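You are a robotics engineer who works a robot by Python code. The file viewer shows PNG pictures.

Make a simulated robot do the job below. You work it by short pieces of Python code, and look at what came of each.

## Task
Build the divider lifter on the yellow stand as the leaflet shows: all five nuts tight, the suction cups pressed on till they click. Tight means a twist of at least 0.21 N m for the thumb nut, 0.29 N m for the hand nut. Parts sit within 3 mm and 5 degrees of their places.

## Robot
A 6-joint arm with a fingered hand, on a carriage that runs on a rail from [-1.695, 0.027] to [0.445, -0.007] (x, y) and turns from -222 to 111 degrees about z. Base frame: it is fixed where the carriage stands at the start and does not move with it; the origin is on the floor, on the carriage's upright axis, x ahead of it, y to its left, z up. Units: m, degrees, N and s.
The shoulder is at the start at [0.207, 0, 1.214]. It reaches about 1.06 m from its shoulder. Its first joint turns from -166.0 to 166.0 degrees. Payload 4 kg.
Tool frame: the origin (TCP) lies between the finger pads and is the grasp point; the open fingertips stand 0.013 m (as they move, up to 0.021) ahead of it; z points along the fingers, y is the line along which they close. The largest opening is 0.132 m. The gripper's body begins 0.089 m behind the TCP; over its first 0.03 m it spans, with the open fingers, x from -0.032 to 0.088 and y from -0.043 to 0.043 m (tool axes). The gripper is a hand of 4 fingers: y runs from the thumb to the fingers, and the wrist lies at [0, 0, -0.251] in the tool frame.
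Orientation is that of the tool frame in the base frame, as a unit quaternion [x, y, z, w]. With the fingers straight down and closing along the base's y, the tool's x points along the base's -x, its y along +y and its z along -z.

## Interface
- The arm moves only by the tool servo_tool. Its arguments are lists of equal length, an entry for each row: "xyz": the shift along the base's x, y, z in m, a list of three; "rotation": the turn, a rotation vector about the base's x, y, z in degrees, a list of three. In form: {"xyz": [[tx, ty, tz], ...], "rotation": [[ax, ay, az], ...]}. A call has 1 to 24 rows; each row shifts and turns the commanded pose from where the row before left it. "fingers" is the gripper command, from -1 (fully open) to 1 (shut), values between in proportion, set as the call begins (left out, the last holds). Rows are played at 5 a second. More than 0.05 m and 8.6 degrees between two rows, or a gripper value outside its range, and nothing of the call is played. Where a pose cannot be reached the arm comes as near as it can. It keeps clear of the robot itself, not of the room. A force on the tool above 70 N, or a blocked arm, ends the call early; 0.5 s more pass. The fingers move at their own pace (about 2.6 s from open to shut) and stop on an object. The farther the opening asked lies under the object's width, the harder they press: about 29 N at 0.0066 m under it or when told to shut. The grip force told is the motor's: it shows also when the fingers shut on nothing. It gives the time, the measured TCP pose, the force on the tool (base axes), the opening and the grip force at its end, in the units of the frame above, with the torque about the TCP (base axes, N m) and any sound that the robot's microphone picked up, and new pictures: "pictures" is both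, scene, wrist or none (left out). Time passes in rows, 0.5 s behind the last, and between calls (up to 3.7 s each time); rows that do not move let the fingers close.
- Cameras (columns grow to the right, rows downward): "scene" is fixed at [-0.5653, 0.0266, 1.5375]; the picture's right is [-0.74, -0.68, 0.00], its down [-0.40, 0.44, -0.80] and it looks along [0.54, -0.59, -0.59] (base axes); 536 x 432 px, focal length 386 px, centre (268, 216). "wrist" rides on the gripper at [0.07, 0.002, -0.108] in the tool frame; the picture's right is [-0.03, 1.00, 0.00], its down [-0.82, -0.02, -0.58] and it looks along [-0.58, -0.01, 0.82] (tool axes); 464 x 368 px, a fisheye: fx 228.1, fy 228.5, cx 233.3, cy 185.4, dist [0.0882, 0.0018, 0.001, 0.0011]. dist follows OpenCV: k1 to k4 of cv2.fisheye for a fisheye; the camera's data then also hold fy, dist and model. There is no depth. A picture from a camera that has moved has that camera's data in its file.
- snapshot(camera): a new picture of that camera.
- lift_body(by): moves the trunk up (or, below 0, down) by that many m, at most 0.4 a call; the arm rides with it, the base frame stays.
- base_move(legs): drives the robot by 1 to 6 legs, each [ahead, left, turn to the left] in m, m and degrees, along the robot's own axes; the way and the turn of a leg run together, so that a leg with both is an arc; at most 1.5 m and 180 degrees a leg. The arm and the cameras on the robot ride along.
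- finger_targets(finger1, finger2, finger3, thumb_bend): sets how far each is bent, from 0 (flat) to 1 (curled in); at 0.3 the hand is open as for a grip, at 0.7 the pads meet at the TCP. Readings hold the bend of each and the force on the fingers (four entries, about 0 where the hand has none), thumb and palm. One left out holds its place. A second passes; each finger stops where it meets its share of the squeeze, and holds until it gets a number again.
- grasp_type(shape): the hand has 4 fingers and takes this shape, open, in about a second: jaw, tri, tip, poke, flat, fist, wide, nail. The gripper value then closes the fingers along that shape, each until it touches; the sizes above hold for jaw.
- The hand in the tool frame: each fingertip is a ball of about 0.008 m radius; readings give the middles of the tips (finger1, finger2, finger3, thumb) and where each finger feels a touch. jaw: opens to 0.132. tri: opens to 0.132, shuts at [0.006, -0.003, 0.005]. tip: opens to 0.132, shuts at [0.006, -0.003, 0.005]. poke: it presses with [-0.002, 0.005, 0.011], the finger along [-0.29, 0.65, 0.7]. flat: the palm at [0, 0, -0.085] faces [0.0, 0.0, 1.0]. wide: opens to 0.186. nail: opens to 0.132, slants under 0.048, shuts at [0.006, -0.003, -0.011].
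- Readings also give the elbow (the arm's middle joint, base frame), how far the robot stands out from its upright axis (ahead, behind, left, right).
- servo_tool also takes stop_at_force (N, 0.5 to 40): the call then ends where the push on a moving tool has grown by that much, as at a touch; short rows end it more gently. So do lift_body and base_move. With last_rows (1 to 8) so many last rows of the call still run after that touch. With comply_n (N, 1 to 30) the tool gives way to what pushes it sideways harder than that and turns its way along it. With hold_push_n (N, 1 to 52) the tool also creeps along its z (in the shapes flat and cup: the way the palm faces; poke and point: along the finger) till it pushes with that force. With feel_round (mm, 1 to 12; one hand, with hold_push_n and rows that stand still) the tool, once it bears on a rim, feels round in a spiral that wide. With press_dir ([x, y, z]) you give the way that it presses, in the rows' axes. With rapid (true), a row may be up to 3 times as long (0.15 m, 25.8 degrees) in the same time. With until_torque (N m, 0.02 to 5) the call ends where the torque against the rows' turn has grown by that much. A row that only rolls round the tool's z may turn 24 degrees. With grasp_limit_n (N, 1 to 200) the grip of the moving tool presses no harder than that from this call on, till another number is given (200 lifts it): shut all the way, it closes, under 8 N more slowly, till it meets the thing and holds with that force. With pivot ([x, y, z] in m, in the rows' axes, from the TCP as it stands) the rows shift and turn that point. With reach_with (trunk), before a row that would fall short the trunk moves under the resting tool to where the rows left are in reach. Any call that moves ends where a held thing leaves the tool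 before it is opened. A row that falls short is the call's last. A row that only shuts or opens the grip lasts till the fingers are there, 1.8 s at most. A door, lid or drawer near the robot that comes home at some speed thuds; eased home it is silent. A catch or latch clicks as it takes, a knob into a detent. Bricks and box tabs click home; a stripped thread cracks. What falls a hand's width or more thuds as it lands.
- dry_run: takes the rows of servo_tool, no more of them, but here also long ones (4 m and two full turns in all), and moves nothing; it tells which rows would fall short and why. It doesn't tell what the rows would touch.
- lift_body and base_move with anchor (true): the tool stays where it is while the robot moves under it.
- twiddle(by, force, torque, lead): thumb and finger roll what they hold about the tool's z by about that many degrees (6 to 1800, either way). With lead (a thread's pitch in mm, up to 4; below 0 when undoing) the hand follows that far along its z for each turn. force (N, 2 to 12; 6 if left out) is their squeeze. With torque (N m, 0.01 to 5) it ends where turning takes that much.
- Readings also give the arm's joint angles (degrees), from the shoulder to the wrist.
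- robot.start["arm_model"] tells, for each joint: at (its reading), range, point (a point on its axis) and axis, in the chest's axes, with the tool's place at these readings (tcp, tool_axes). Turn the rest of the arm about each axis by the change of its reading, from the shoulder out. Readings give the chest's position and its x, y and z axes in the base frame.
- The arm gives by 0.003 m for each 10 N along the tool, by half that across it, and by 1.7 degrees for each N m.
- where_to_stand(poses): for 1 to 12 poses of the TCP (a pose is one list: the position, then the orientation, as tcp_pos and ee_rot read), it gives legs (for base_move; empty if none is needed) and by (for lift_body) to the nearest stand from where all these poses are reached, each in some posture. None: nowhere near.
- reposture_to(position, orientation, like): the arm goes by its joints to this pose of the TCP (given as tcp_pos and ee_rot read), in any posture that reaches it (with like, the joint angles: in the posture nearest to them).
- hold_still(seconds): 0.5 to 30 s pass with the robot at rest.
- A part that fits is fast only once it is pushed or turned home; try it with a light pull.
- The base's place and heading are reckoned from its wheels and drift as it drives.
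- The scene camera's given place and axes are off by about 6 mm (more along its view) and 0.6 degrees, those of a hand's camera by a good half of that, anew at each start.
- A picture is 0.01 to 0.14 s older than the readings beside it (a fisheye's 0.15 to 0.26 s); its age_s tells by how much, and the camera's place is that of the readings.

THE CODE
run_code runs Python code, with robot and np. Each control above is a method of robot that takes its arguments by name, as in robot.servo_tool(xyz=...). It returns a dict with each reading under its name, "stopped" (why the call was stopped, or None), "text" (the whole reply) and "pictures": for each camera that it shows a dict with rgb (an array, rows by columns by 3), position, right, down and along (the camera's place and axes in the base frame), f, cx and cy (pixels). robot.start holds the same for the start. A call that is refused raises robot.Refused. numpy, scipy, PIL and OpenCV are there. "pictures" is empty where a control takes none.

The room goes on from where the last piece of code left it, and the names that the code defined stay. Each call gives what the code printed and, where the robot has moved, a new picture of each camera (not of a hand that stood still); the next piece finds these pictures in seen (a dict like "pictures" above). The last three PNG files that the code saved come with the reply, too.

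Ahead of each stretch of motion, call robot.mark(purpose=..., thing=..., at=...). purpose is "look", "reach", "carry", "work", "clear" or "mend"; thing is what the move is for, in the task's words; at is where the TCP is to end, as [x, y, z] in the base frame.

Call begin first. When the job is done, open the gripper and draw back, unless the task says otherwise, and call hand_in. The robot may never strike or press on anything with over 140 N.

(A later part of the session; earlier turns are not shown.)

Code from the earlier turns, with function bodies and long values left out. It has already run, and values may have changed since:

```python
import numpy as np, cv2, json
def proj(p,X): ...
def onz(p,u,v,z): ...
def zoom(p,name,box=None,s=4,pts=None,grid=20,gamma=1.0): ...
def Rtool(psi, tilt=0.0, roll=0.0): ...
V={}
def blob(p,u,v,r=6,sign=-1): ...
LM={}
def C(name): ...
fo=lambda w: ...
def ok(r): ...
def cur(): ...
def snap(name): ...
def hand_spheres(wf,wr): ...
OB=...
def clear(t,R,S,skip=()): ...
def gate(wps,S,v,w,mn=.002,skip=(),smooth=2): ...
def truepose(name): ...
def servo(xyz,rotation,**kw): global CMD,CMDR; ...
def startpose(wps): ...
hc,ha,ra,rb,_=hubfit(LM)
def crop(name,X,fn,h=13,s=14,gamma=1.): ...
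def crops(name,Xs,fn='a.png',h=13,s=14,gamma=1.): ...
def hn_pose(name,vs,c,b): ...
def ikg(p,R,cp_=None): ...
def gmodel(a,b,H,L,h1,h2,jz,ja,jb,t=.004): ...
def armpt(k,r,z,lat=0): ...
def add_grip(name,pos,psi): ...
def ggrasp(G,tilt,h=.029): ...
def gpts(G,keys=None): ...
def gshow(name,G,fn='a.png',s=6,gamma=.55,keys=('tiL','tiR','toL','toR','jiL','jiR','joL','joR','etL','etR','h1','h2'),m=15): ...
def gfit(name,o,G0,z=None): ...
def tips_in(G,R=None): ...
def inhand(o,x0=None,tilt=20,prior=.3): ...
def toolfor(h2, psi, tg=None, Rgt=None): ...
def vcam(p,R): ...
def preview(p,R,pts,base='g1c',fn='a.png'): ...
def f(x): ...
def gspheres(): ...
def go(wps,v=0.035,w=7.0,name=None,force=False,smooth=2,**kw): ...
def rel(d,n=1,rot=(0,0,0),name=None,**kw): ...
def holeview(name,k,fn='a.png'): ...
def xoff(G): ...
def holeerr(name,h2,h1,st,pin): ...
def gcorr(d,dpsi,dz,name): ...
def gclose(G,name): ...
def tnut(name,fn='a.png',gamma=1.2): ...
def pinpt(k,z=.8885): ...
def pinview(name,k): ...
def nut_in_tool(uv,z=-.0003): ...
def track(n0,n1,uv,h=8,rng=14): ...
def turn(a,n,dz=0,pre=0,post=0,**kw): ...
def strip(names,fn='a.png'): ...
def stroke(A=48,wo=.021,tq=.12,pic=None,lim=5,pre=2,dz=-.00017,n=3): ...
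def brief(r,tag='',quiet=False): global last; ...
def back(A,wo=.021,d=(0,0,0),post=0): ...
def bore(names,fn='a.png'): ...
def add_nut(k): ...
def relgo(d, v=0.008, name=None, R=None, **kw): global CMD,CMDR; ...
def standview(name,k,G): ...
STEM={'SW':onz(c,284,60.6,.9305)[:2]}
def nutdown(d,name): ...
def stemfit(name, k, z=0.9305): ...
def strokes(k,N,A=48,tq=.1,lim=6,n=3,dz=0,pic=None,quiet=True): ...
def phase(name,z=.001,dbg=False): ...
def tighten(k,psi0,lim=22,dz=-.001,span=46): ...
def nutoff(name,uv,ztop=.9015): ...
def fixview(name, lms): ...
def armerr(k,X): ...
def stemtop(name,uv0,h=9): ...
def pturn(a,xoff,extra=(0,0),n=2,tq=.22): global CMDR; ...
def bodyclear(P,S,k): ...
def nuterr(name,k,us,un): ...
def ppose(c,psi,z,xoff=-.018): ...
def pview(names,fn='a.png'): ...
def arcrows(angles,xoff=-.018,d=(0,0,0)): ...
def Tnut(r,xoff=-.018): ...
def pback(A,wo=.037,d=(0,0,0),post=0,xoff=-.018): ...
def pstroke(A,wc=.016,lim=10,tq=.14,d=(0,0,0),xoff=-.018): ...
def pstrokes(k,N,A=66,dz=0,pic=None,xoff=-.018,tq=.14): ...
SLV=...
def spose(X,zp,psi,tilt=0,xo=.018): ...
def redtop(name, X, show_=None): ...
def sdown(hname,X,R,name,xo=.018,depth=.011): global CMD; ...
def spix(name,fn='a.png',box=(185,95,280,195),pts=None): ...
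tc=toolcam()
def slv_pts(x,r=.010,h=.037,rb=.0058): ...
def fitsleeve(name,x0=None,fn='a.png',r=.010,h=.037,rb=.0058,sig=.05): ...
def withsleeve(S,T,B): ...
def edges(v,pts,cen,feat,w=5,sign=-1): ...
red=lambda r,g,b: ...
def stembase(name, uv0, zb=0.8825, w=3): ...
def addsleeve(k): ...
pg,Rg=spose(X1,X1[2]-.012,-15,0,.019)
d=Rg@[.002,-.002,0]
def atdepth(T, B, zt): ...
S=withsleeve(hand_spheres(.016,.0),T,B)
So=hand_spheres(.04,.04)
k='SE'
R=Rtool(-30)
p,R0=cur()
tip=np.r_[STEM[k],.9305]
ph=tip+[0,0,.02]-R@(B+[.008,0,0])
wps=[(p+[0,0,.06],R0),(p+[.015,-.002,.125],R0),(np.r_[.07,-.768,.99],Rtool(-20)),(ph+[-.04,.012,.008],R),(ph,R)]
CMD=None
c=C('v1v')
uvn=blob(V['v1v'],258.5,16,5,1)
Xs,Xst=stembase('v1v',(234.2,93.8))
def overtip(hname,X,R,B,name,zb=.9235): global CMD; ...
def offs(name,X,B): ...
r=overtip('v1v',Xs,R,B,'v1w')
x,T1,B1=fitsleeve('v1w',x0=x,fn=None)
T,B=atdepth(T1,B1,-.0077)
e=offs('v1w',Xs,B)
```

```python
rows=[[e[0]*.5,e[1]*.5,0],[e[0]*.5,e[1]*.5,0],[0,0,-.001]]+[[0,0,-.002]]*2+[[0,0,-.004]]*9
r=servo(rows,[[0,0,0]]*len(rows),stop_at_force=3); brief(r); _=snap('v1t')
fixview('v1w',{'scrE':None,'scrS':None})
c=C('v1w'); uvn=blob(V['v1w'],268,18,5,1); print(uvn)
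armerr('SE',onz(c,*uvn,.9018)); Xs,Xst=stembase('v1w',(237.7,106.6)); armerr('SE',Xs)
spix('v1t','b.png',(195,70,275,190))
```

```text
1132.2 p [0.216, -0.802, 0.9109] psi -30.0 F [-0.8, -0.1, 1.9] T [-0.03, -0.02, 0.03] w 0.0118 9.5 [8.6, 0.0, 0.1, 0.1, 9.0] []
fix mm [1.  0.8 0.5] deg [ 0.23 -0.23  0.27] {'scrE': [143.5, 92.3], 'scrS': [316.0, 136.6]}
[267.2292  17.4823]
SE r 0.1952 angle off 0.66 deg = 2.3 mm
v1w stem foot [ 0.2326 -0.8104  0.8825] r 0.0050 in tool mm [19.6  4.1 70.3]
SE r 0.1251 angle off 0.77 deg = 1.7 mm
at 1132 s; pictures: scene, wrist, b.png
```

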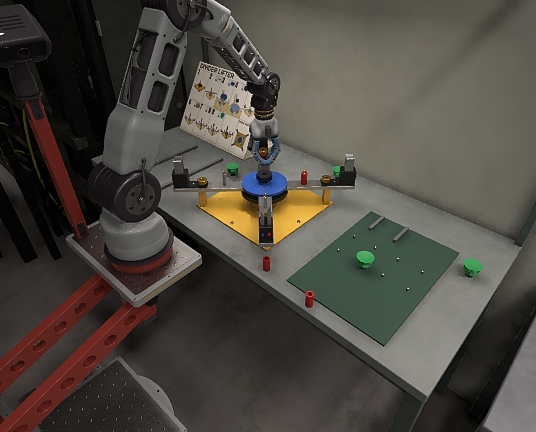

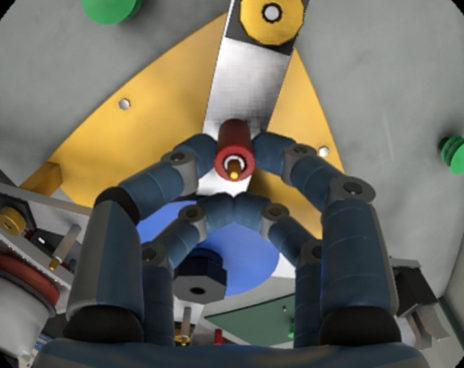

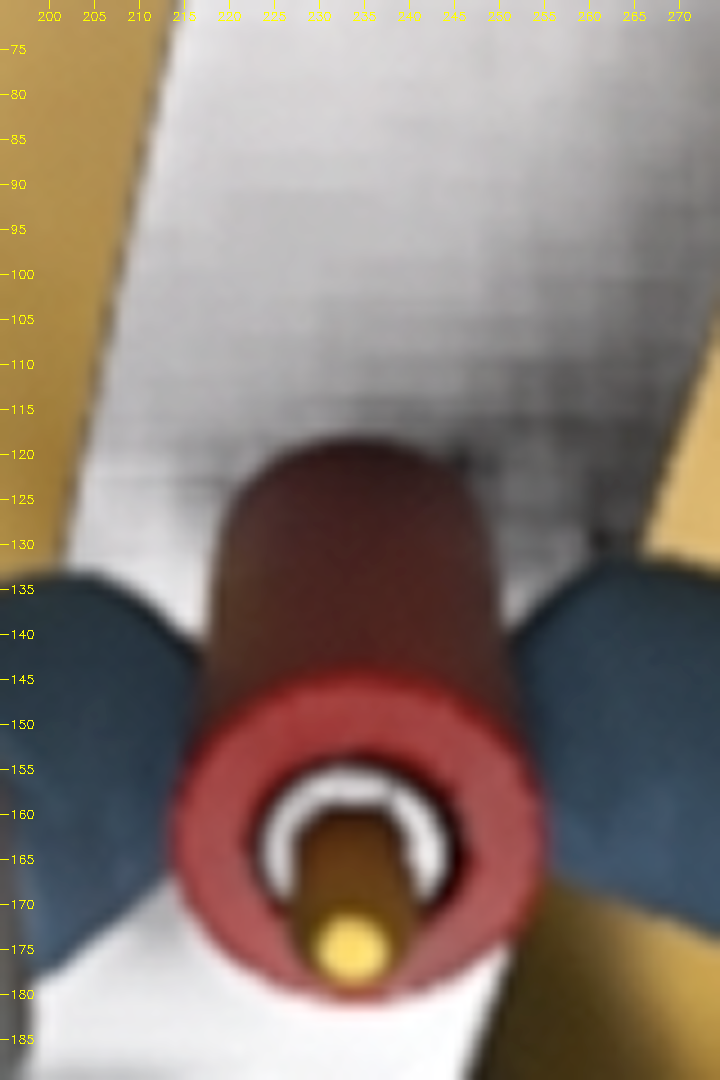

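```python
zoom(V['v1t'],'a.png',(160,235,240,315),9,pts=np.array([proj(C('v1t'),np.r_[hc[:2],z]) for z in(.918,.906)]),grid=5,gamma=.6)
zoom(V['v1w'],'b.png',(170,215,250,295),9,pts=np.array([proj(C('v1w'),np.r_[hc[:2],z]) for z in(.918,.906)]),grid=5,gamma=.6)
fixview('v1t',{'scrE':None,'scrS':None})
c=C('v1t'); uvn=blob(V['v1t'],272,12,7,1); print(uvn)
armerr('SE',onz(c,*uvn,.9018)); armerr('SE',onz(c,233.6,175,.9305)); armerr('SE',onz(c,233.7,163.6,.9195))
zoom(V['v1t'],'c.png',(90,0,350,200),4,pts=np.array([proj(c,armpt('SE',r_,.8825,l)) for r_ in np.arange(.08,.2,.02) for l in(-.019,.019)]),grid=20,gamma=.9)
```

```text
fix mm [1.6 0.7 2.9] deg [ 0.28 -0.2   0.28] {'scrE': [126.1, 103.4], 'scrS': [322.8, 152.3]}
[271.3838  12.6175]
SE r 0.1957 angle off 0.74 deg = 2.5 mm
SE r 0.1254 angle off 0.68 deg = 1.5 mm
SE r 0.1250 angle off 0.61 deg = 1.3 mm
at 1132 s; pictures: a.png, b.png, c.png
```

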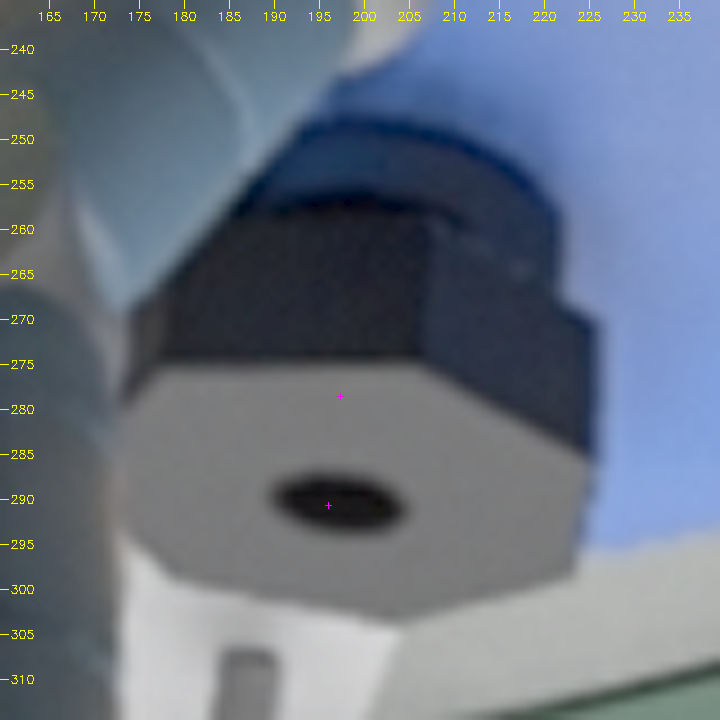

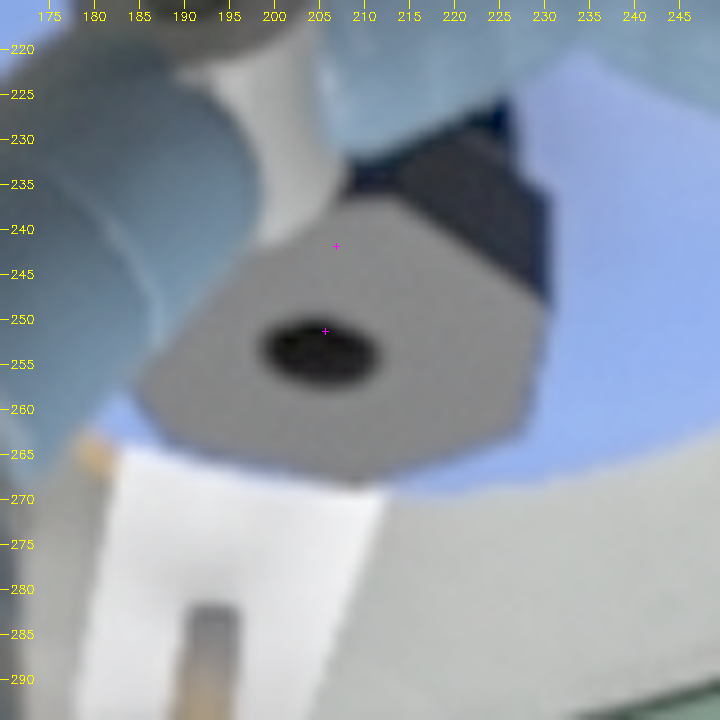

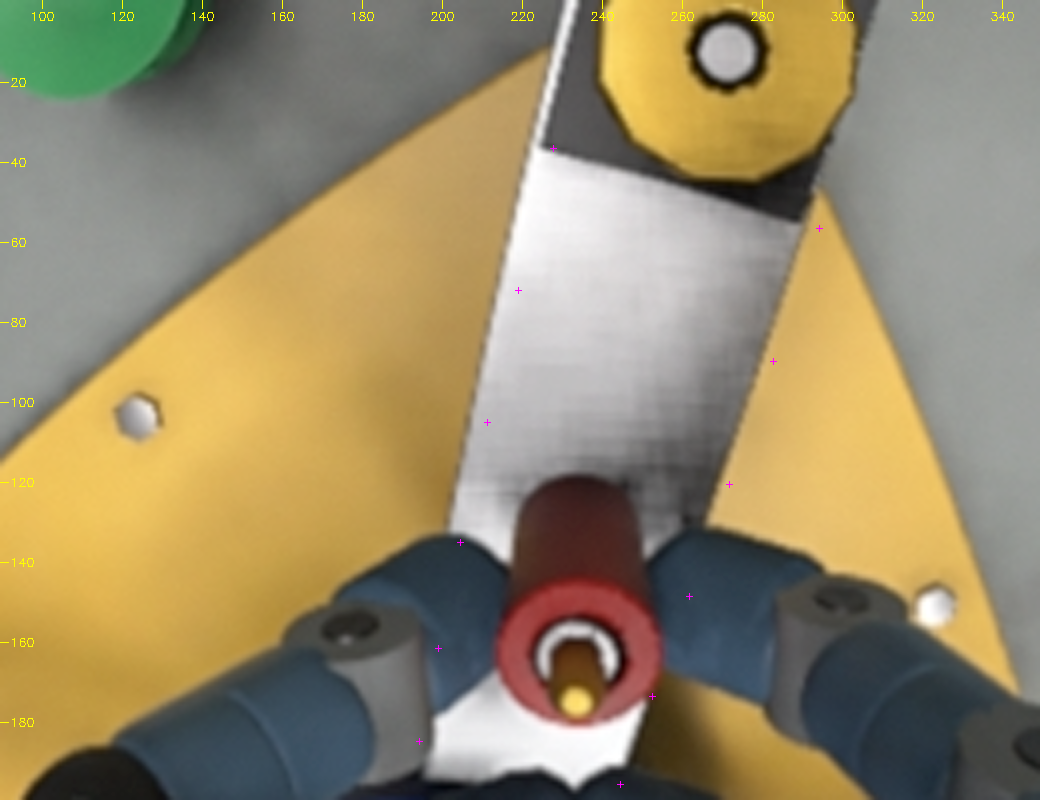

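```python
LM['hole']=np.r_[hc[:2],.918]
crops('v1t',[LM['scrE'],LM['scrS']],'a.png'); crops('v1w',[LM['scrE'],LM['scrS']],'b.png')
fixview('v1t',{'scrE':(124.0,103.7),'scrS':(323.3,151.0),'hole':(197.2,290.4)})
c=C('v1t'); print([np.round(proj(c,LM[l]),1) for l in('scrE','scrS','hole')])
armerr('SE',onz(c,*uvn,.9018)); armerr('SE',onz(c,233.6,175,.9305)); armerr('SE',onz(c,233.7,163.6,.9195))
fixview('v1t',{'scrE':(124.0,103.7),'scrS':(323.3,151.0)})
c=C('v1t'); print([np.round(proj(c,LM[l]),1) for l in('scrE','scrS','hole')])
armerr('SE',onz(c,*uvn,.9018)); armerr('SE',onz(c,233.6,175,.9305)); armerr('SE',onz(c,233.7,163.6,.9195))
for a,b in (('scrE','scrW'),('scrN','scrS')):
    v=LM[a]-LM[b]; print(np.degrees(np.arctan2(v[1],v[0])),np.linalg.norm(v),(LM[a]+LM[b])/2)
```

```text
[[125.3, 103.8], [323.4, 151.9]]
[[143.1, 92.7], [316.2, 136.1]]
fix mm [0.3 0.9 0.7] deg [ 0.13 -0.12  0.02] {'scrE': [124.0, 103.7], 'scrS': [323.3, 151.0], 'hole': [197.2, 290.4]}
[array([123.2, 103.9]), array([323.7, 151.4]), array([197.4, 289.9])]
SE r 0.1944 angle off 0.46 deg = 1.6 mm
SE r 0.1257 angle off 0.47 deg = 1.0 mm
SE r 0.1252 angle off 0.37 deg = 0.8 mm
fix mm [0.6 0.8 1.5] deg [ 0.17 -0.05 -0.01] {'scrE': [124.0, 103.7], 'scrS': [323.3, 151.0]}
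[array([123.6, 103.8]), array([323.5, 151. ]), array([197.7, 288.9])]
SE r 0.1947 angle off 0.46 deg = 1.6 mm
SE r 0.1254 angle off 0.47 deg = 1.0 mm
SE r 0.1249 angle off 0.37 deg = 0.8 mm
-0.7957948334684943 0.29046824411709526 [ 0.1444 -0.7219  0.8094]
89.181768566874 0.2894293765651705 [ 0.1444 -0.7219  0.8092]
at 1132 s; pictures: a.png, b.png
```

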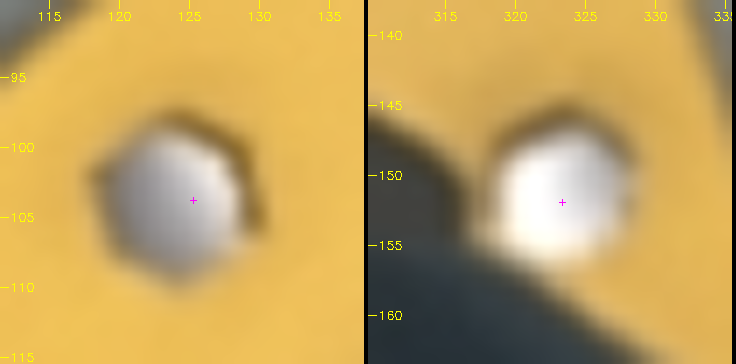

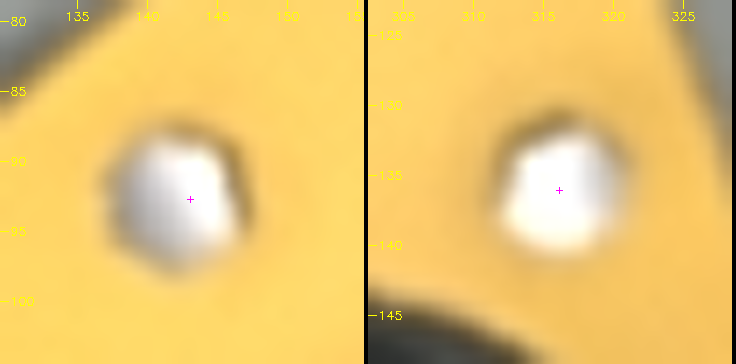

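```python
robot.mark(purpose='work',thing='arm, set straight by its sleeve',at=[.2138,-.8041,.9109])
def remeasure(n0,n1,k,lms,uvn,zn=.9018):
    l2={l:track(n0,n1,uv,h=7,rng=10)[0] for l,uv in lms.items()}; u2=track(n0,n1,uvn,h=10,rng=10)[0]
    fixview(n1,l2); return armerr(k,onz(C(n1),*u2,zn))
L0={'scrE':(124.0,103.7),'scrS':(323.3,151.0),'hole':(197.2,290.4)}
r=rel(.0028*np.array([-.717,-.697,0]),3,name='v1p'); 
remeasure('v1t','v1p','SE',L0,uvn)
```

```text
1133.2 [0.2147, -0.8026, 0.9116] [1.8, 3.6, 0.1] [0.02, 0.0, 0.04] 0.0118 10.3 psi -29.80 z [-0.005 -0.005] q [-1.2, 25.1, 0.0, 112.0, -0.5, 42.8, 32.3] m-cmd [-0.4  3.  -0.3]
   | mean force: [1.1, 3.27, 0.94]
   | touch: [[0.019, 0.0097, 0.0049], -, -, [0.0178, -0.0092, 0.0054]]
fix mm [-0.4  0.4 -1.9] deg [ 0.02 -0.25  0.  ] {'scrE': [121.5, 104.0], 'scrS': [322.6, 151.2], 'hole': [194.2, 291.9]}
SE r 0.1946 angle off 0.26 deg = 0.9 mm
at 1133 s; pictures: scene, wrist
```

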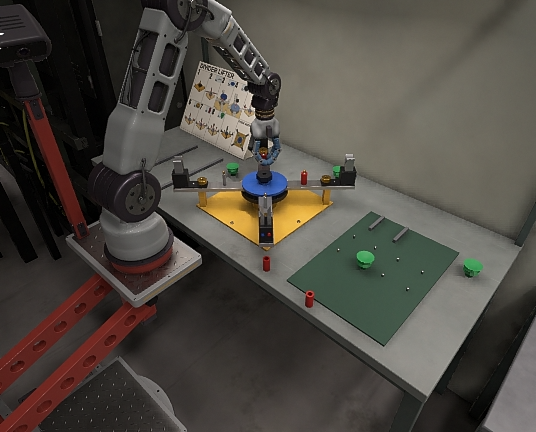

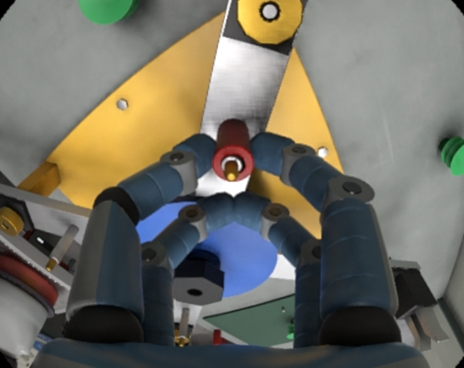

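```python
r=rel(.0007*np.array([-.717,-.697,0]),1,name='v1q'); 
a=remeasure('v1t','v1q','SE',L0,uvn)
if abs(a)<.25:
    robot.mark(purpose='clear',thing='red sleeve',at=[.2147,-.8026,.96])
    r=turn(0,1,fingers=fo(.04)); brief(r); _=snap('v1o'); remeasure('v1t','v1o','SE',L0,uvn)
```

```text
1133.9 [0.2138, -0.8037, 0.9108] [2.5, 3.4, 1.0] [0.03, -0.03, 0.03] 0.0118 10.1 psi -29.80 z [-0.005 -0.005] q [-1.1, 25.1, 0.0, 111.9, -0.4, 42.9, 32.1] m-cmd [-0.8  2.4 -1.1]
   | mean force: [2.64, 3.39, 1.1]
   | touch: [[0.0193, 0.0088, 0.0048], -, -, [0.0187, -0.0089, 0.0049]]
fix mm [ 0.2  0.7 -1. ] deg [ 0.06 -0.25  0.06] {'scrE': [120.8, 103.7], 'scrS': [321.6, 151.5], 'hole': [193.2, 291.9]}
SE r 0.1948 angle off 0.04 deg = 0.1 mm
 1136.3 p [0.2139, -0.8036, 0.9108] psi -30.0 F [-0.3, -0.6, -0.2] T [0.0, 0.0, 0.03] w 0.0382 0.0 [0.0, 0.0, 0.0, 0.0, 0.1] []
fix mm [-5.6  1.8 -4.4] deg [ 0.64 -0.3  -1.49] {'scrE': [120.8, 104.2], 'scrS': [329.6, 141.0], 'hole': [194.0, 292.2]}
SE r 0.1885 angle off -0.99 deg = -3.2 mm
at 1136 s; pictures: scene, wrist
```

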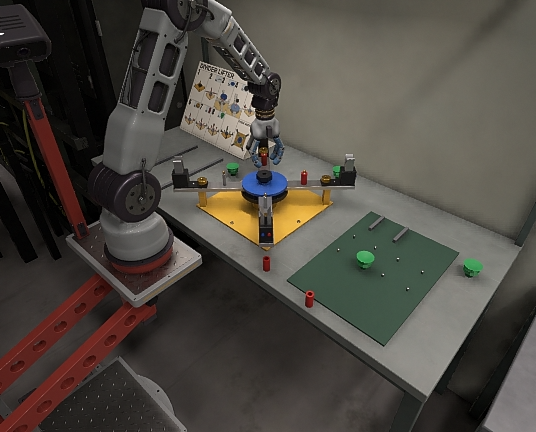

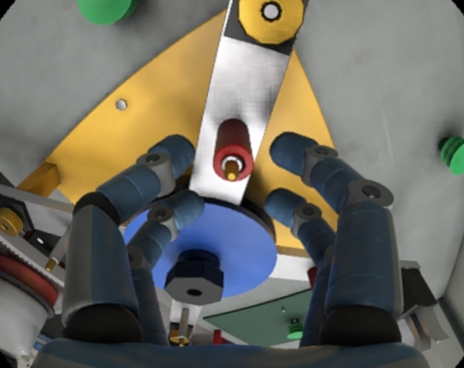

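```python
for n in ('v1p','v1q','v1o'):
    print(n,[np.round(track('v1t',n,uv,h=h_,rng=8)[0],2).tolist() for uv,h_ in ((uvn,10),((124,103.7),7),((197.2,290.4),9),((224,36),6),((105,20),12),((55,170),8))])
L1={'scrE':(124.0,103.7),'hole':(197.2,290.4)}
for n in ('v1t','v1q','v1o'): remeasure('v1t',n,'SE',L1,uvn)
```

```text
v1p [[269.13, 11.12], [121.5, 103.95], [194.2, 291.9], [221.5, 35.0], [101.25, 19.75], [53.25, 170.25]]
v1q [[269.13, 10.87], [120.75, 103.7], [193.2, 291.9], [221.5, 34.5], [101.5, 19.75], [52.5, 170.0]]
v1o [[270.63, 11.12], [120.75, 104.2], [193.95, 292.15], [222.5, 34.75], [100.5, 20.25], [53.0, 170.75]]
fix mm [0.4 0.9 0.3] deg [ 0.24 -0.18  0.1 ] {'scrE': [124.0, 103.7], 'hole': [197.2, 290.4]}
SE r 0.1944 angle off 0.59 deg = 2.0 mm
fix mm [ 0.5  0.7 -1.3] deg [ 0.13 -0.3   0.16] {'scrE': [120.8, 103.7], 'hole': [193.2, 291.9]}
SE r 0.1949 angle off 0.16 deg = 0.5 mm
fix mm [ 0.5  0.8 -1.3] deg [ 0.14 -0.31  0.15] {'scrE': [120.8, 104.2], 'hole': [194.0, 292.2]}
SE r 0.1950 angle off -0.04 deg = -0.1 mm
at 1136 s; pictures: none, as the robot has not moved
```

```python
addsleeve('SE')
S=hand_spheres(.04,.04); p,R0=cur(); X=SLV['sl4'].copy()
pg,Rg=spose(X,X[2]-.012,-100,0,.018)
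hov=pg+[0,0,.034]-.003*Rg[:,0]
wps=[(p+[0,0,.03],R0),(p+[-.02,.015,.062],R0),(np.r_[.06,-.715,.985],Rtool(-50)),(np.r_[-.10,-.62,.965],Rtool(-78)),(hov+[.02,-.02,.04],Rg),(hov,Rg)]
gate(wps,S,.036,7,mn=.004)
robot.mark(purpose='reach',thing='red sleeve',at=[round(float(v),4) for v in pg])
CMD=None
r=ok(go(wps,v=.036,w=7,name='v4h'))
zoom(V['v4h'],'b.png',(180,70,290,190),7,pts=proj(C('v4h'),X),grid=5)
X4=redtop('v4h',X.copy(),'a.png')
```

```text
clearance 0.0089 slvSE row 0 of 20
1140.9 [-0.2183, -0.4717, 0.8646] [-0.6, -0.5, -0.7] [0.04, -0.01, 0.01] 0.0387 0.0 psi -99.82 z [0.004 0.001] q [68.6, 24.9, 0.0, 122.7, 0.0, 32.7, 32.2] m-cmd [-2.3 -0.9  0.4]
   | mean force: [-0.26, 0.26, -0.15]
   err mm [-3.2 -1.3  0.6]
top [-0.2193 -0.49    0.8375] bore r 0.0058 sd 0.0001 uv [228.5 135.9]
at 1141 s; pictures: scene, wrist, b.png, a.png
```

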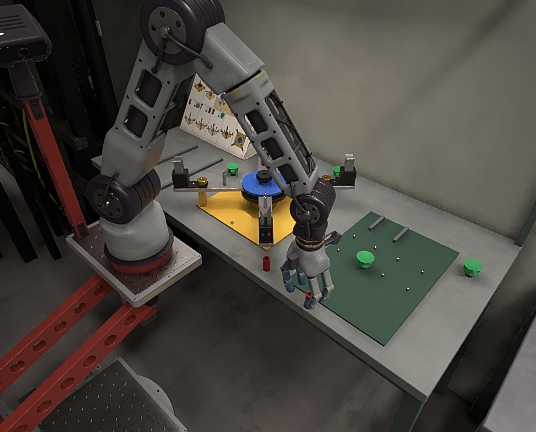

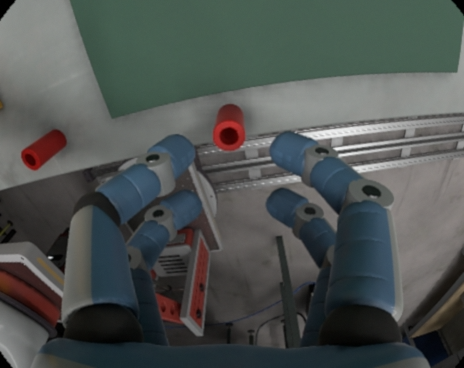

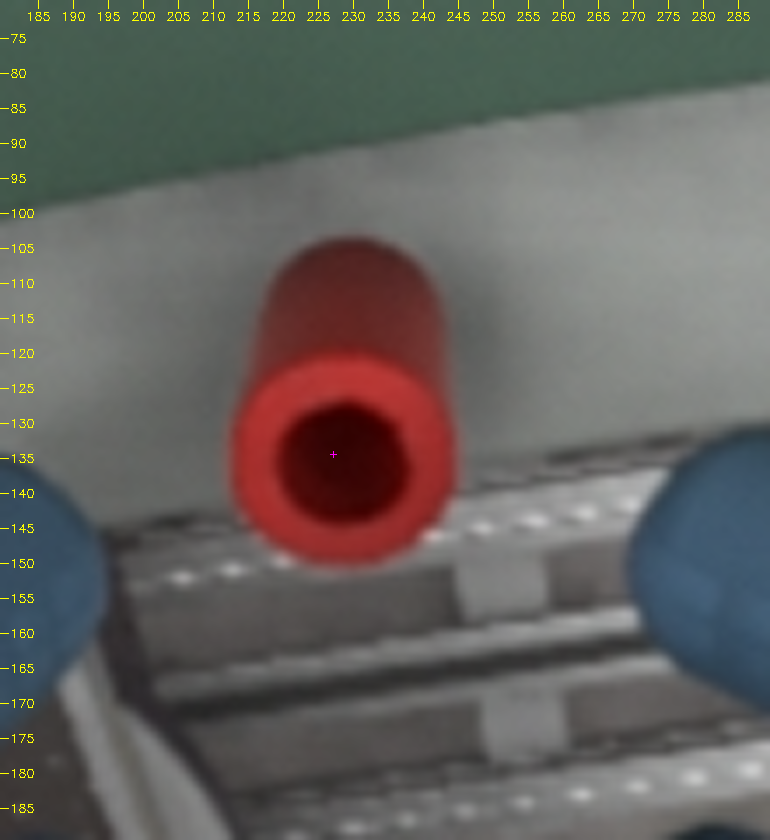

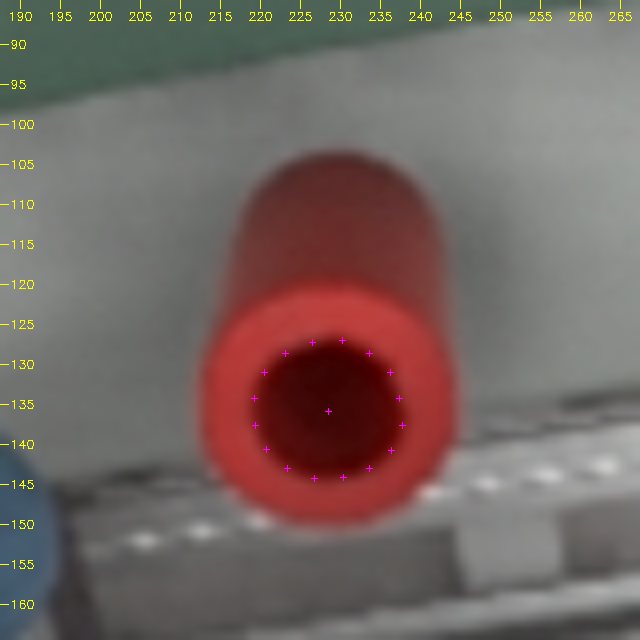

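```python
X2,e=sdown('v4h',X4,Rg,'v4g',xo=.018,depth=.012)
assert np.abs(e[:2]).max()<.004
d=Rg@[e[0],e[1]-.0005,0]
r=servo([d.tolist()]+[[0,0,0]]*4,[[0,0,0]]*5,fingers=fo(.006),grasp_limit_n=10); brief(r); _=snap('v4c')
x,T,B=fitsleeve('v4c',x0=[.0185,0,-.008,0,0],fn='a.png'); print(last['touch'])
zt=truepose('v4c')[0][2]-.8375; print(zt,truepose('v4g')[0][2]-.8375)
```

```text
d [ 0.0023 -0.0008 -0.0344]
1142.6 [-0.2152, -0.4711, 0.8295] [0.4, -0.2, -0.2] [0.02, 0.04, 0.01] 0.0387 0.0 psi -99.98 z [-0.003 -0.003] q [68.7, 28.6, 0.0, 124.2, 0.3, 27.0, 31.8] m-cmd [ 0.8  1.4 -0.7]
   | mean force: [0.1, 0.09, -0.39]
   err mm [ 0.8  1.4 -0.7]
top [-0.2184 -0.4912  0.8375] bore r 0.0058 sd 0.0001 uv [231.1 161. ]
sleeve - pinch, tool mm [ 2.3 -0.3 -0.9]
 1143.9 p [-0.2152, -0.4729, 0.83] psi -100.0 F [-0.4, 0.1, -0.6] T [0.0, -0.02, 0.0] w 0.0114 10.2 [9.7, 0.0, 0.0, 0.1, 9.5] []
v4c top [17.7  0.2 -9.4] bottom [17.6 -0.  27.6] bore 11.5 rms 0.58
[[0.0191, 0.0099, 0.0061], None, None, [0.0185, -0.008, 0.0046]]
-0.007284363577765851 -0.008456089643726017
at 1144 s; pictures: scene, wrist, a.png
```

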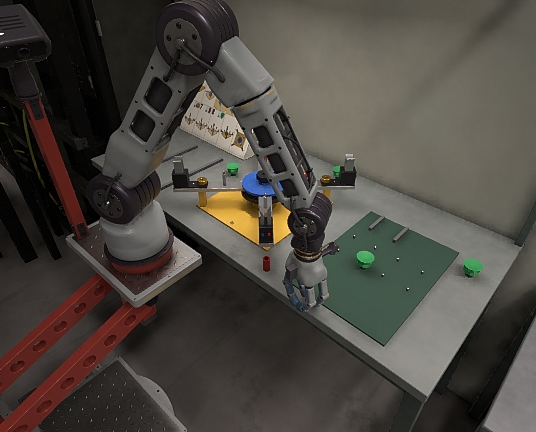

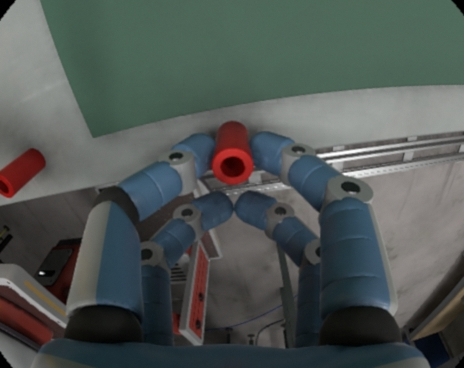

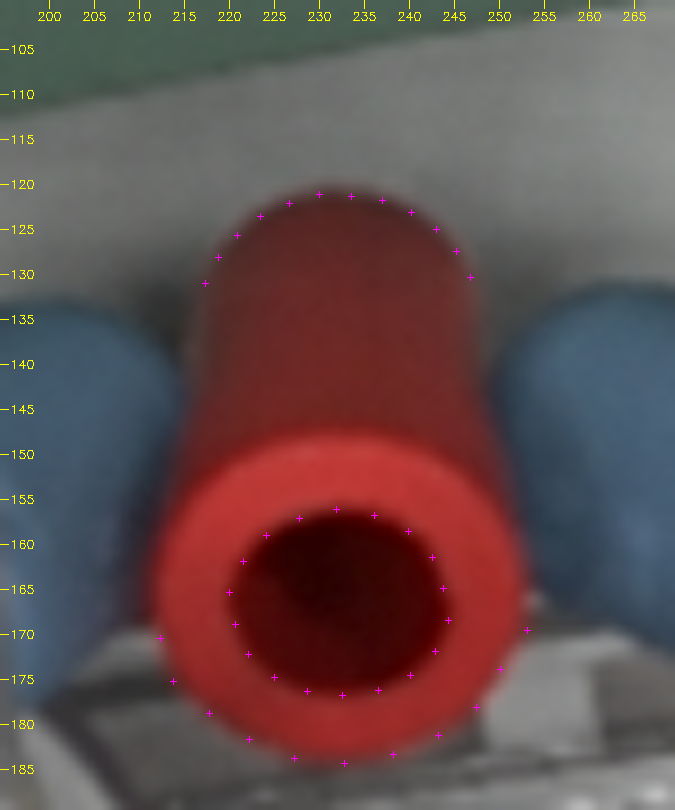

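```python
T,B=atdepth(T,B,-.008)
OB.pop('sl4',None)
S=withsleeve(hand_spheres(.016,.0),T,B)
k='NE'; R=Rtool(-125); p,R0=cur(); tip=np.r_[STEM[k],.9305]
pf=np.r_[STEM[k],.8825]-R@B; print(clear(pf,R,hand_spheres(.016,0),('stem'+k,))[:3],clear(pf,R,So,('stem'+k,))[:2])
ph=tip+[0,0,.02]-R@(B+[.009,0,0])
wps=[(p+[0,0,.04],R0),(np.r_[-.18,-.52,.95],Rtool(-103)),(np.r_[-.06,-.60,1.02],Rtool(-110)),(np.r_[.08,-.625,1.012],Rtool(-118)),(ph+[-.04,0,.012],R),(ph,R)]
gate(wps,S,.034,6,mn=.004,skip=('table',))
robot.mark(purpose='carry',thing='red sleeve to its stem',at=[round(float(v),4) for v in pf])
CMD=None
r=ok(go(wps,v=.034,w=6,name='v4v'))
x,T1,B1=fitsleeve('v4v',x0=x,fn=None)
zoom(V['v4v'],'a.png',None,2,pts=np.array([proj(C('v4v'),X) for X in [tip,np.r_[STEM[k],.8825]]+[LM[k_] for k_ in('scrN','scrW','scrS','scrE','hole')]]))
spix('v4v','b.png',(195,70,275,190),pts=np.array([proj(C('v4v'),X) for X in [tip,np.r_[STEM[k],.8825]]]))
```

```text
top [16.9  0.2 -8. ] bottom [17.1 -0.  29. ]
[(np.float64(0.0117), 'tnNE'), (np.float64(0.0175), 'barNE'), (np.float64(0.019), 'gNEb')] [(np.float64(0.0151), 'tnNE'), (np.float64(0.0171), 'gNEb')]
clearance 0.0176 stemNE row 19 of 20
1148.4 [0.2522, -0.6143, 0.9779] [-0.1, 0.1, 0.0] [0.02, -0.01, 0.01] 0.0112 10.0 psi -124.82 z [0.002 0.001] q [-9.0, -2.1, 0.0, 137.5, 0.2, 44.6, 134.5] m-cmd [ 2.7 -0.3 -1.1]
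   | mean force: [0.72, -0.23, -0.21]
   | touch: [[0.0191, 0.01, 0.0064], -, -, [0.0189, -0.009, 0.0048]]
   err mm [ 3.9 -0.5 -1.6]
v4v top [17.6  0.2 -8.8] bottom [17.6  0.2 28.2] bore 11.5 rms 0.59
at 1148 s; pictures: scene, wrist, a.png, b.png
```

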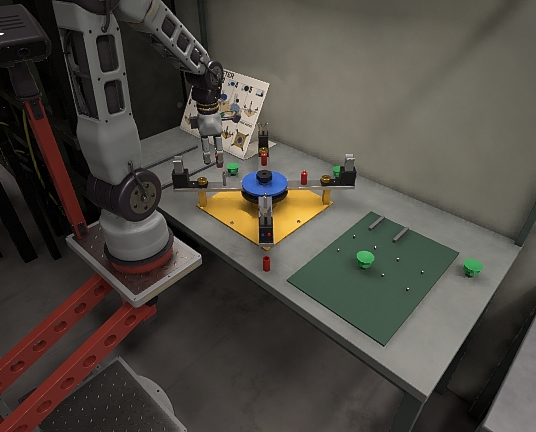

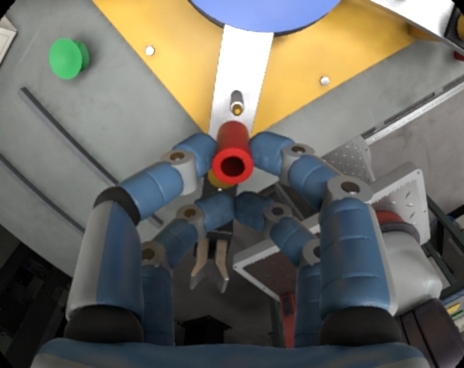

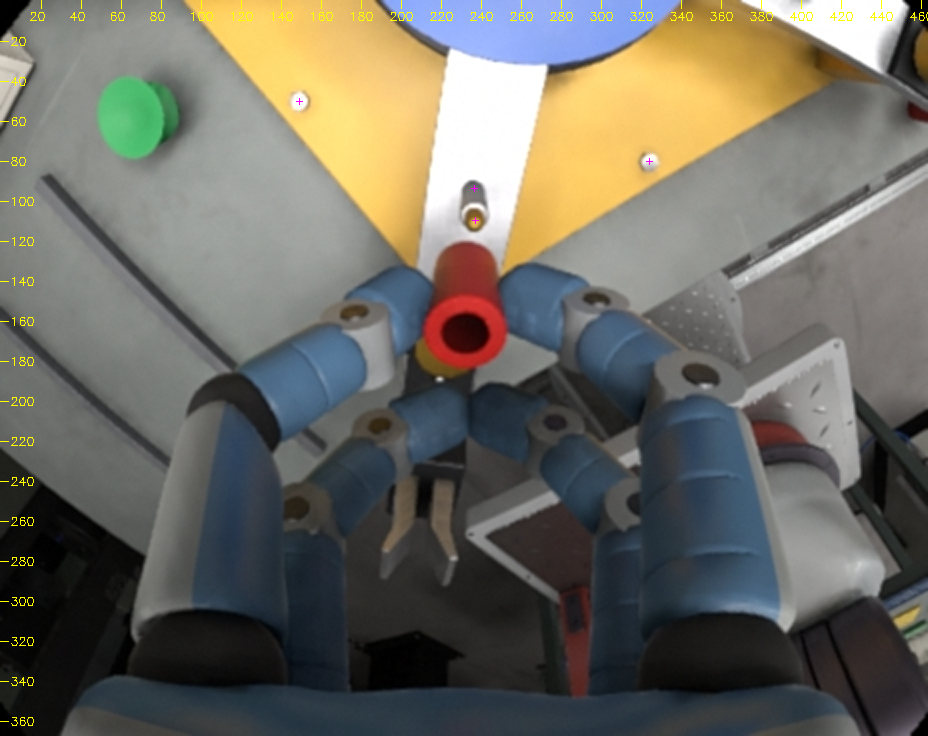

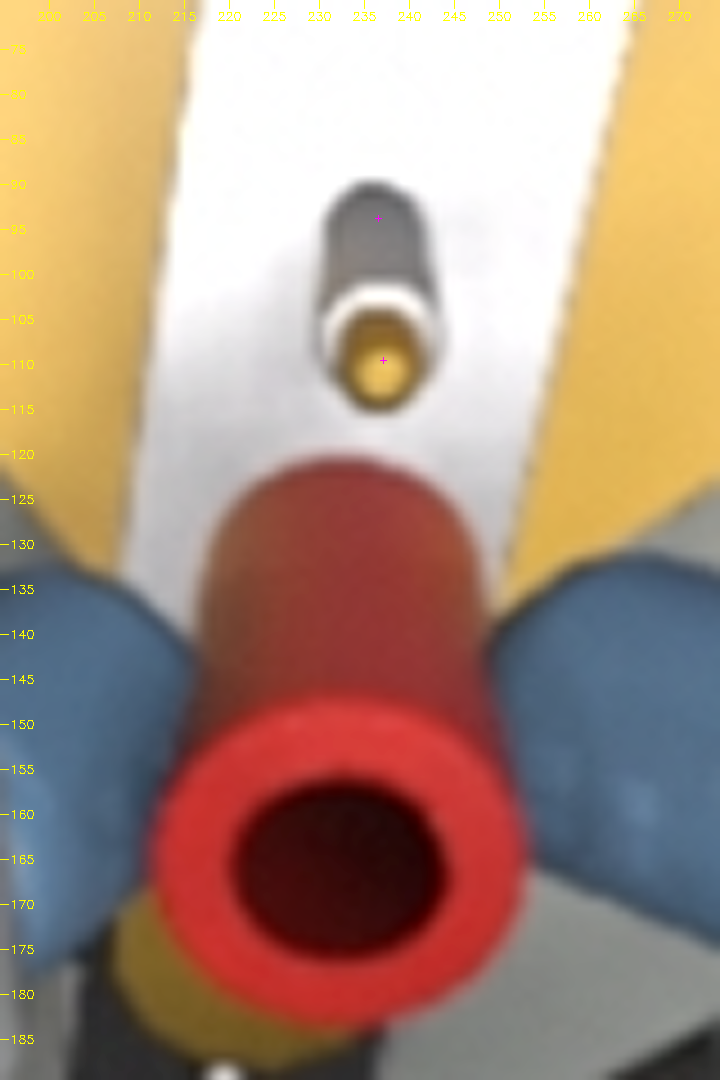

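```python
def scr(name,l,h=10):
    q=proj(C(name),LM[l]); im=V[name]['rgb'].astype(float); s=6; x0,y0=int(round(q[0]))-h,int(round(q[1]))-h
    a=cv2.resize(im[y0:y0+2*h+1,x0:x0+2*h+1],None,fx=s,fy=s,interpolation=cv2.INTER_CUBIC); f=a[...,2]/(a[...,0]+1)
    bg=np.median(np.r_[f[0],f[-1],f[:,0],f[:,-1]]); m=(f>.5*(bg+.97)).astype(np.uint8)
    n,lab,st,ce=cv2.connectedComponentsWithStats(m); j=1+np.argmin(np.linalg.norm(ce[1:]-h*s,axis=1)+1e3*(st[1:,4]<200))
    return np.array([x0,y0])+(ce[j]+.5)/s-.5
print(scr('v1t','scrE'),scr('v1w','scrE'),scr('v1w','scrS'))
fixview('v4v',{l:scr('v4v',l) for l in('scrE','scrN')})
c=C('v4v'); Xs,Xst=stembase('v4v',(236,89.6)); armerr('NE',Xs); armerr('NE',onz(c,236.7,110.8,.9305)); armerr('NE',onz(c,*blob(V['v4v'],219.3,189,3,1),.8935))
def overtip(hname,X,R,B,name,zb=.9235):
    global CMD
    tp,Rt=truepose(hname); p,R0=cur(); CMD=p+.5*(CMD-p)
    goal=np.r_[X[:2],zb]-R@B; d=goal-tp; print('d',np.round(d,4))
    r=go([(p+d*[1,1,0]+[0,0,d[2]+.014],R),(p+d,R)],v=.005,name=name,smooth=1,stop_at_force=2.5); return r
T,B=atdepth(T1,B1,-.0078)
r=overtip('v4v',Xs,R,B,'v4w')
x,T1,B1=fitsleeve('v4w',x0=x,fn=None); T,B=atdepth(T1,B1,-.0078)
e=offs('v4w',Xs,B)
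spix('v4w','b.png',(195,70,275,190))
```

```text
[124.0721 104.0305] [142.0784  92.8983] [316.4282 136.1619]
fix mm [-0.1 -0.1 -0.6] deg [-0.03  0.01  0.04] {'scrE': [149.1, 50.2], 'scrN': [324.4, 80.6]}
v4v stem foot [ 0.2342 -0.6347  0.8825] r 0.0049 in tool mm [27.9  3.1 94.7]
NE r 0.1253 angle off -0.08 deg = -0.2 mm
NE r 0.1248 angle off -0.08 deg = -0.2 mm
NE r 0.2182 angle off -0.32 deg = -1.2 mm
top [17.   0.2 -7.8] bottom [17.2  0.2 29.2]
d [-0.0082 -0.0071 -0.0246]
1150.6 [0.2431, -0.6221, 0.954] [0.1, 0.1, 0.2] [0.02, 0.0, 0.02] 0.0112 10.1 psi -125.33 z [0.004 0.   ] q [-7.1, 1.4, 0.0, 138.4, 0.4, 40.3, 133.0] m-cmd [-0.2 -0.8  0.4]
   | mean force: [-0.04, 0.08, 0.04]
   | touch: [[0.019, 0.0102, 0.0056], -, -, [0.0198, -0.0091, 0.0044]]
   err mm [-0.9 -0.7  0.7]
v4w top [ 18.6   0.2 -10.6] bottom [18.3  0.2 26.4] bore 11.2 rms 1.27
top [17.   0.1 -7.8] bottom [17.3  0.2 29.2]
v4w stem foot [ 0.2338 -0.6338  0.8825] r 0.0051 in tool mm [16.5  0.6 72.1]
stem - sleeve bottom, world mm [  0.3   1.  -42.9] tool [-1.   0.4  0. ]
at 1151 s; pictures: scene, wrist, b.png
```

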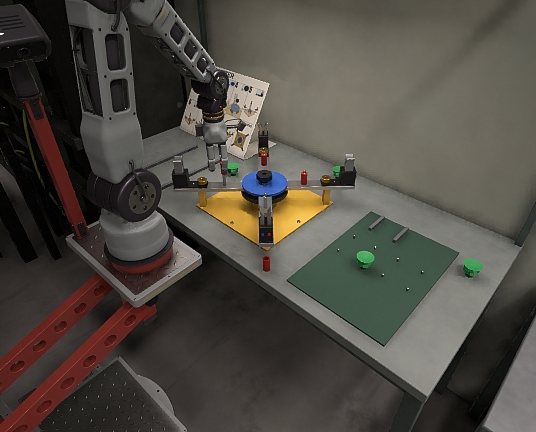

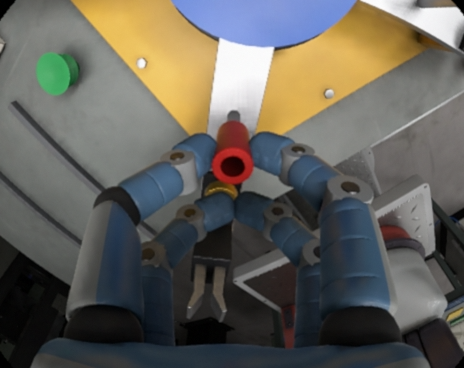

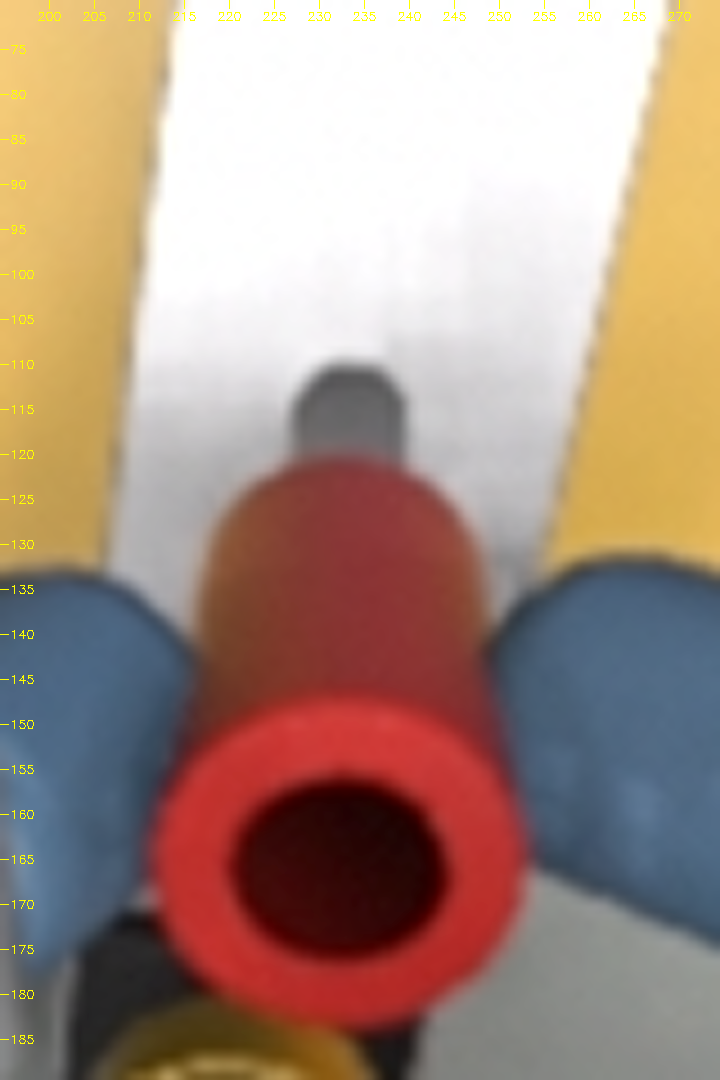

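```python
rows=[[e[0]*.8,e[1]*.8,-.001],[0,0,-.001]]+[[0,0,-.002]]*2+[[0,0,-.004]]*9+[[0,0,-.001]]
r=servo(rows,[[0,0,0]]*len(rows),stop_at_force=3); brief(r); _=snap('v4t')
spix('v4t','b.png',(195,70,275,190))
fixview('v4t',{l:scr('v4t',l) for l in('scrE','scrN')})
c=C('v4t')
zoom(V['v4t'],'c.png',(120,20,350,368),3,pts=np.array([proj(c,armpt('NE',r_,.8825,l)) for r_ in np.arange(.08,.13,.02) for l in(-.019,.019)]+[proj(c,armpt('NE',r_,z,l)) for r_ in (.238,.283) for l in(-.018,0,.018) for z in (.9315,)]+[proj(c,armpt('NE',.2605,.977,0))]),grid=20,gamma=.6)
```

```text
1153.4 p [0.242, -0.6214, 0.9267] psi -125.3 F [1.8, 0.5, -0.1] T [0.03, -0.02, 0.0] w 0.0109 10.2 [9.5, 0.0, 0.1, 0.0, 10.1] ["stopped in row 11: the force on the tool changed by as much as was asked; the commanded pose now lies on the row's line, as far along as the tool got"]
fix mm [ 0.2 -0.3 -1.3] deg [-0.1  -0.04  0.07] {'scrE': [129.5, 66.8], 'scrN': [337.8, 100.1]}
at 1153 s; pictures: scene, wrist, b.png, c.png
```

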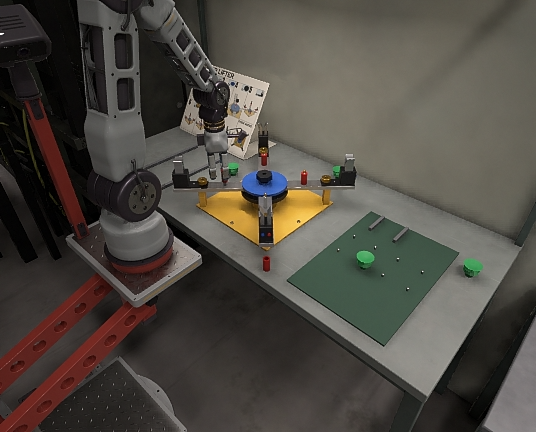

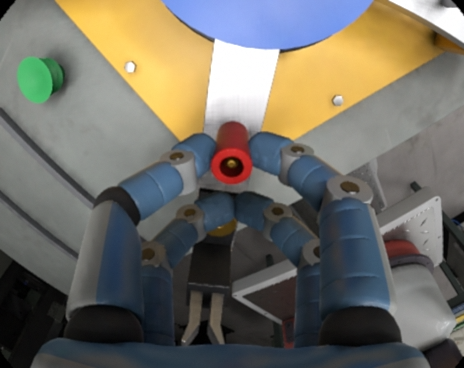

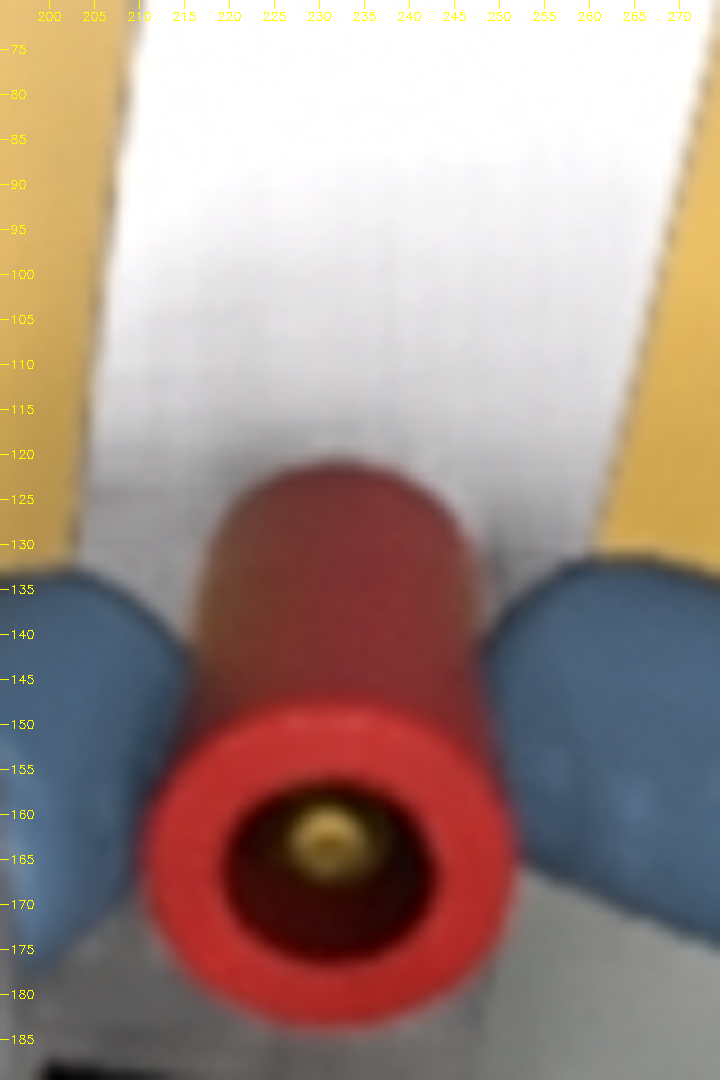

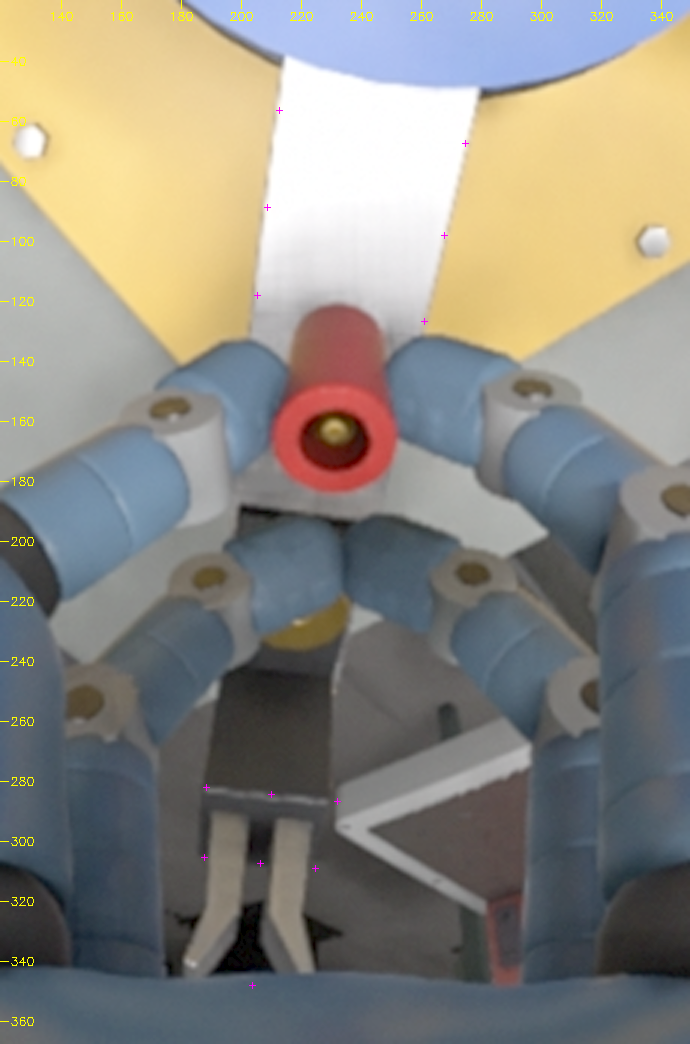

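```python
rows=[[.0011,.0002,-.001],[0,0,-.003],[0,0,-.004],[0,0,-.004],[0,0,-.003],[0,0,-.0012]]
r=servo(rows,[[0,0,0]]*len(rows),stop_at_force=3.5); brief(r); _=snap('v4u')
spix('v4u','b.png',(195,70,275,190))
```

```text
1155.0 p [0.2437, -0.6202, 0.911] psi -125.3 F [0.7, 0.1, 0.7] T [0.0, -0.01, 0.0] w 0.0112 9.8 [10.8, 0.0, 0.0, 0.0, 10.8] []
at 1155 s; pictures: scene, wrist, b.png
```

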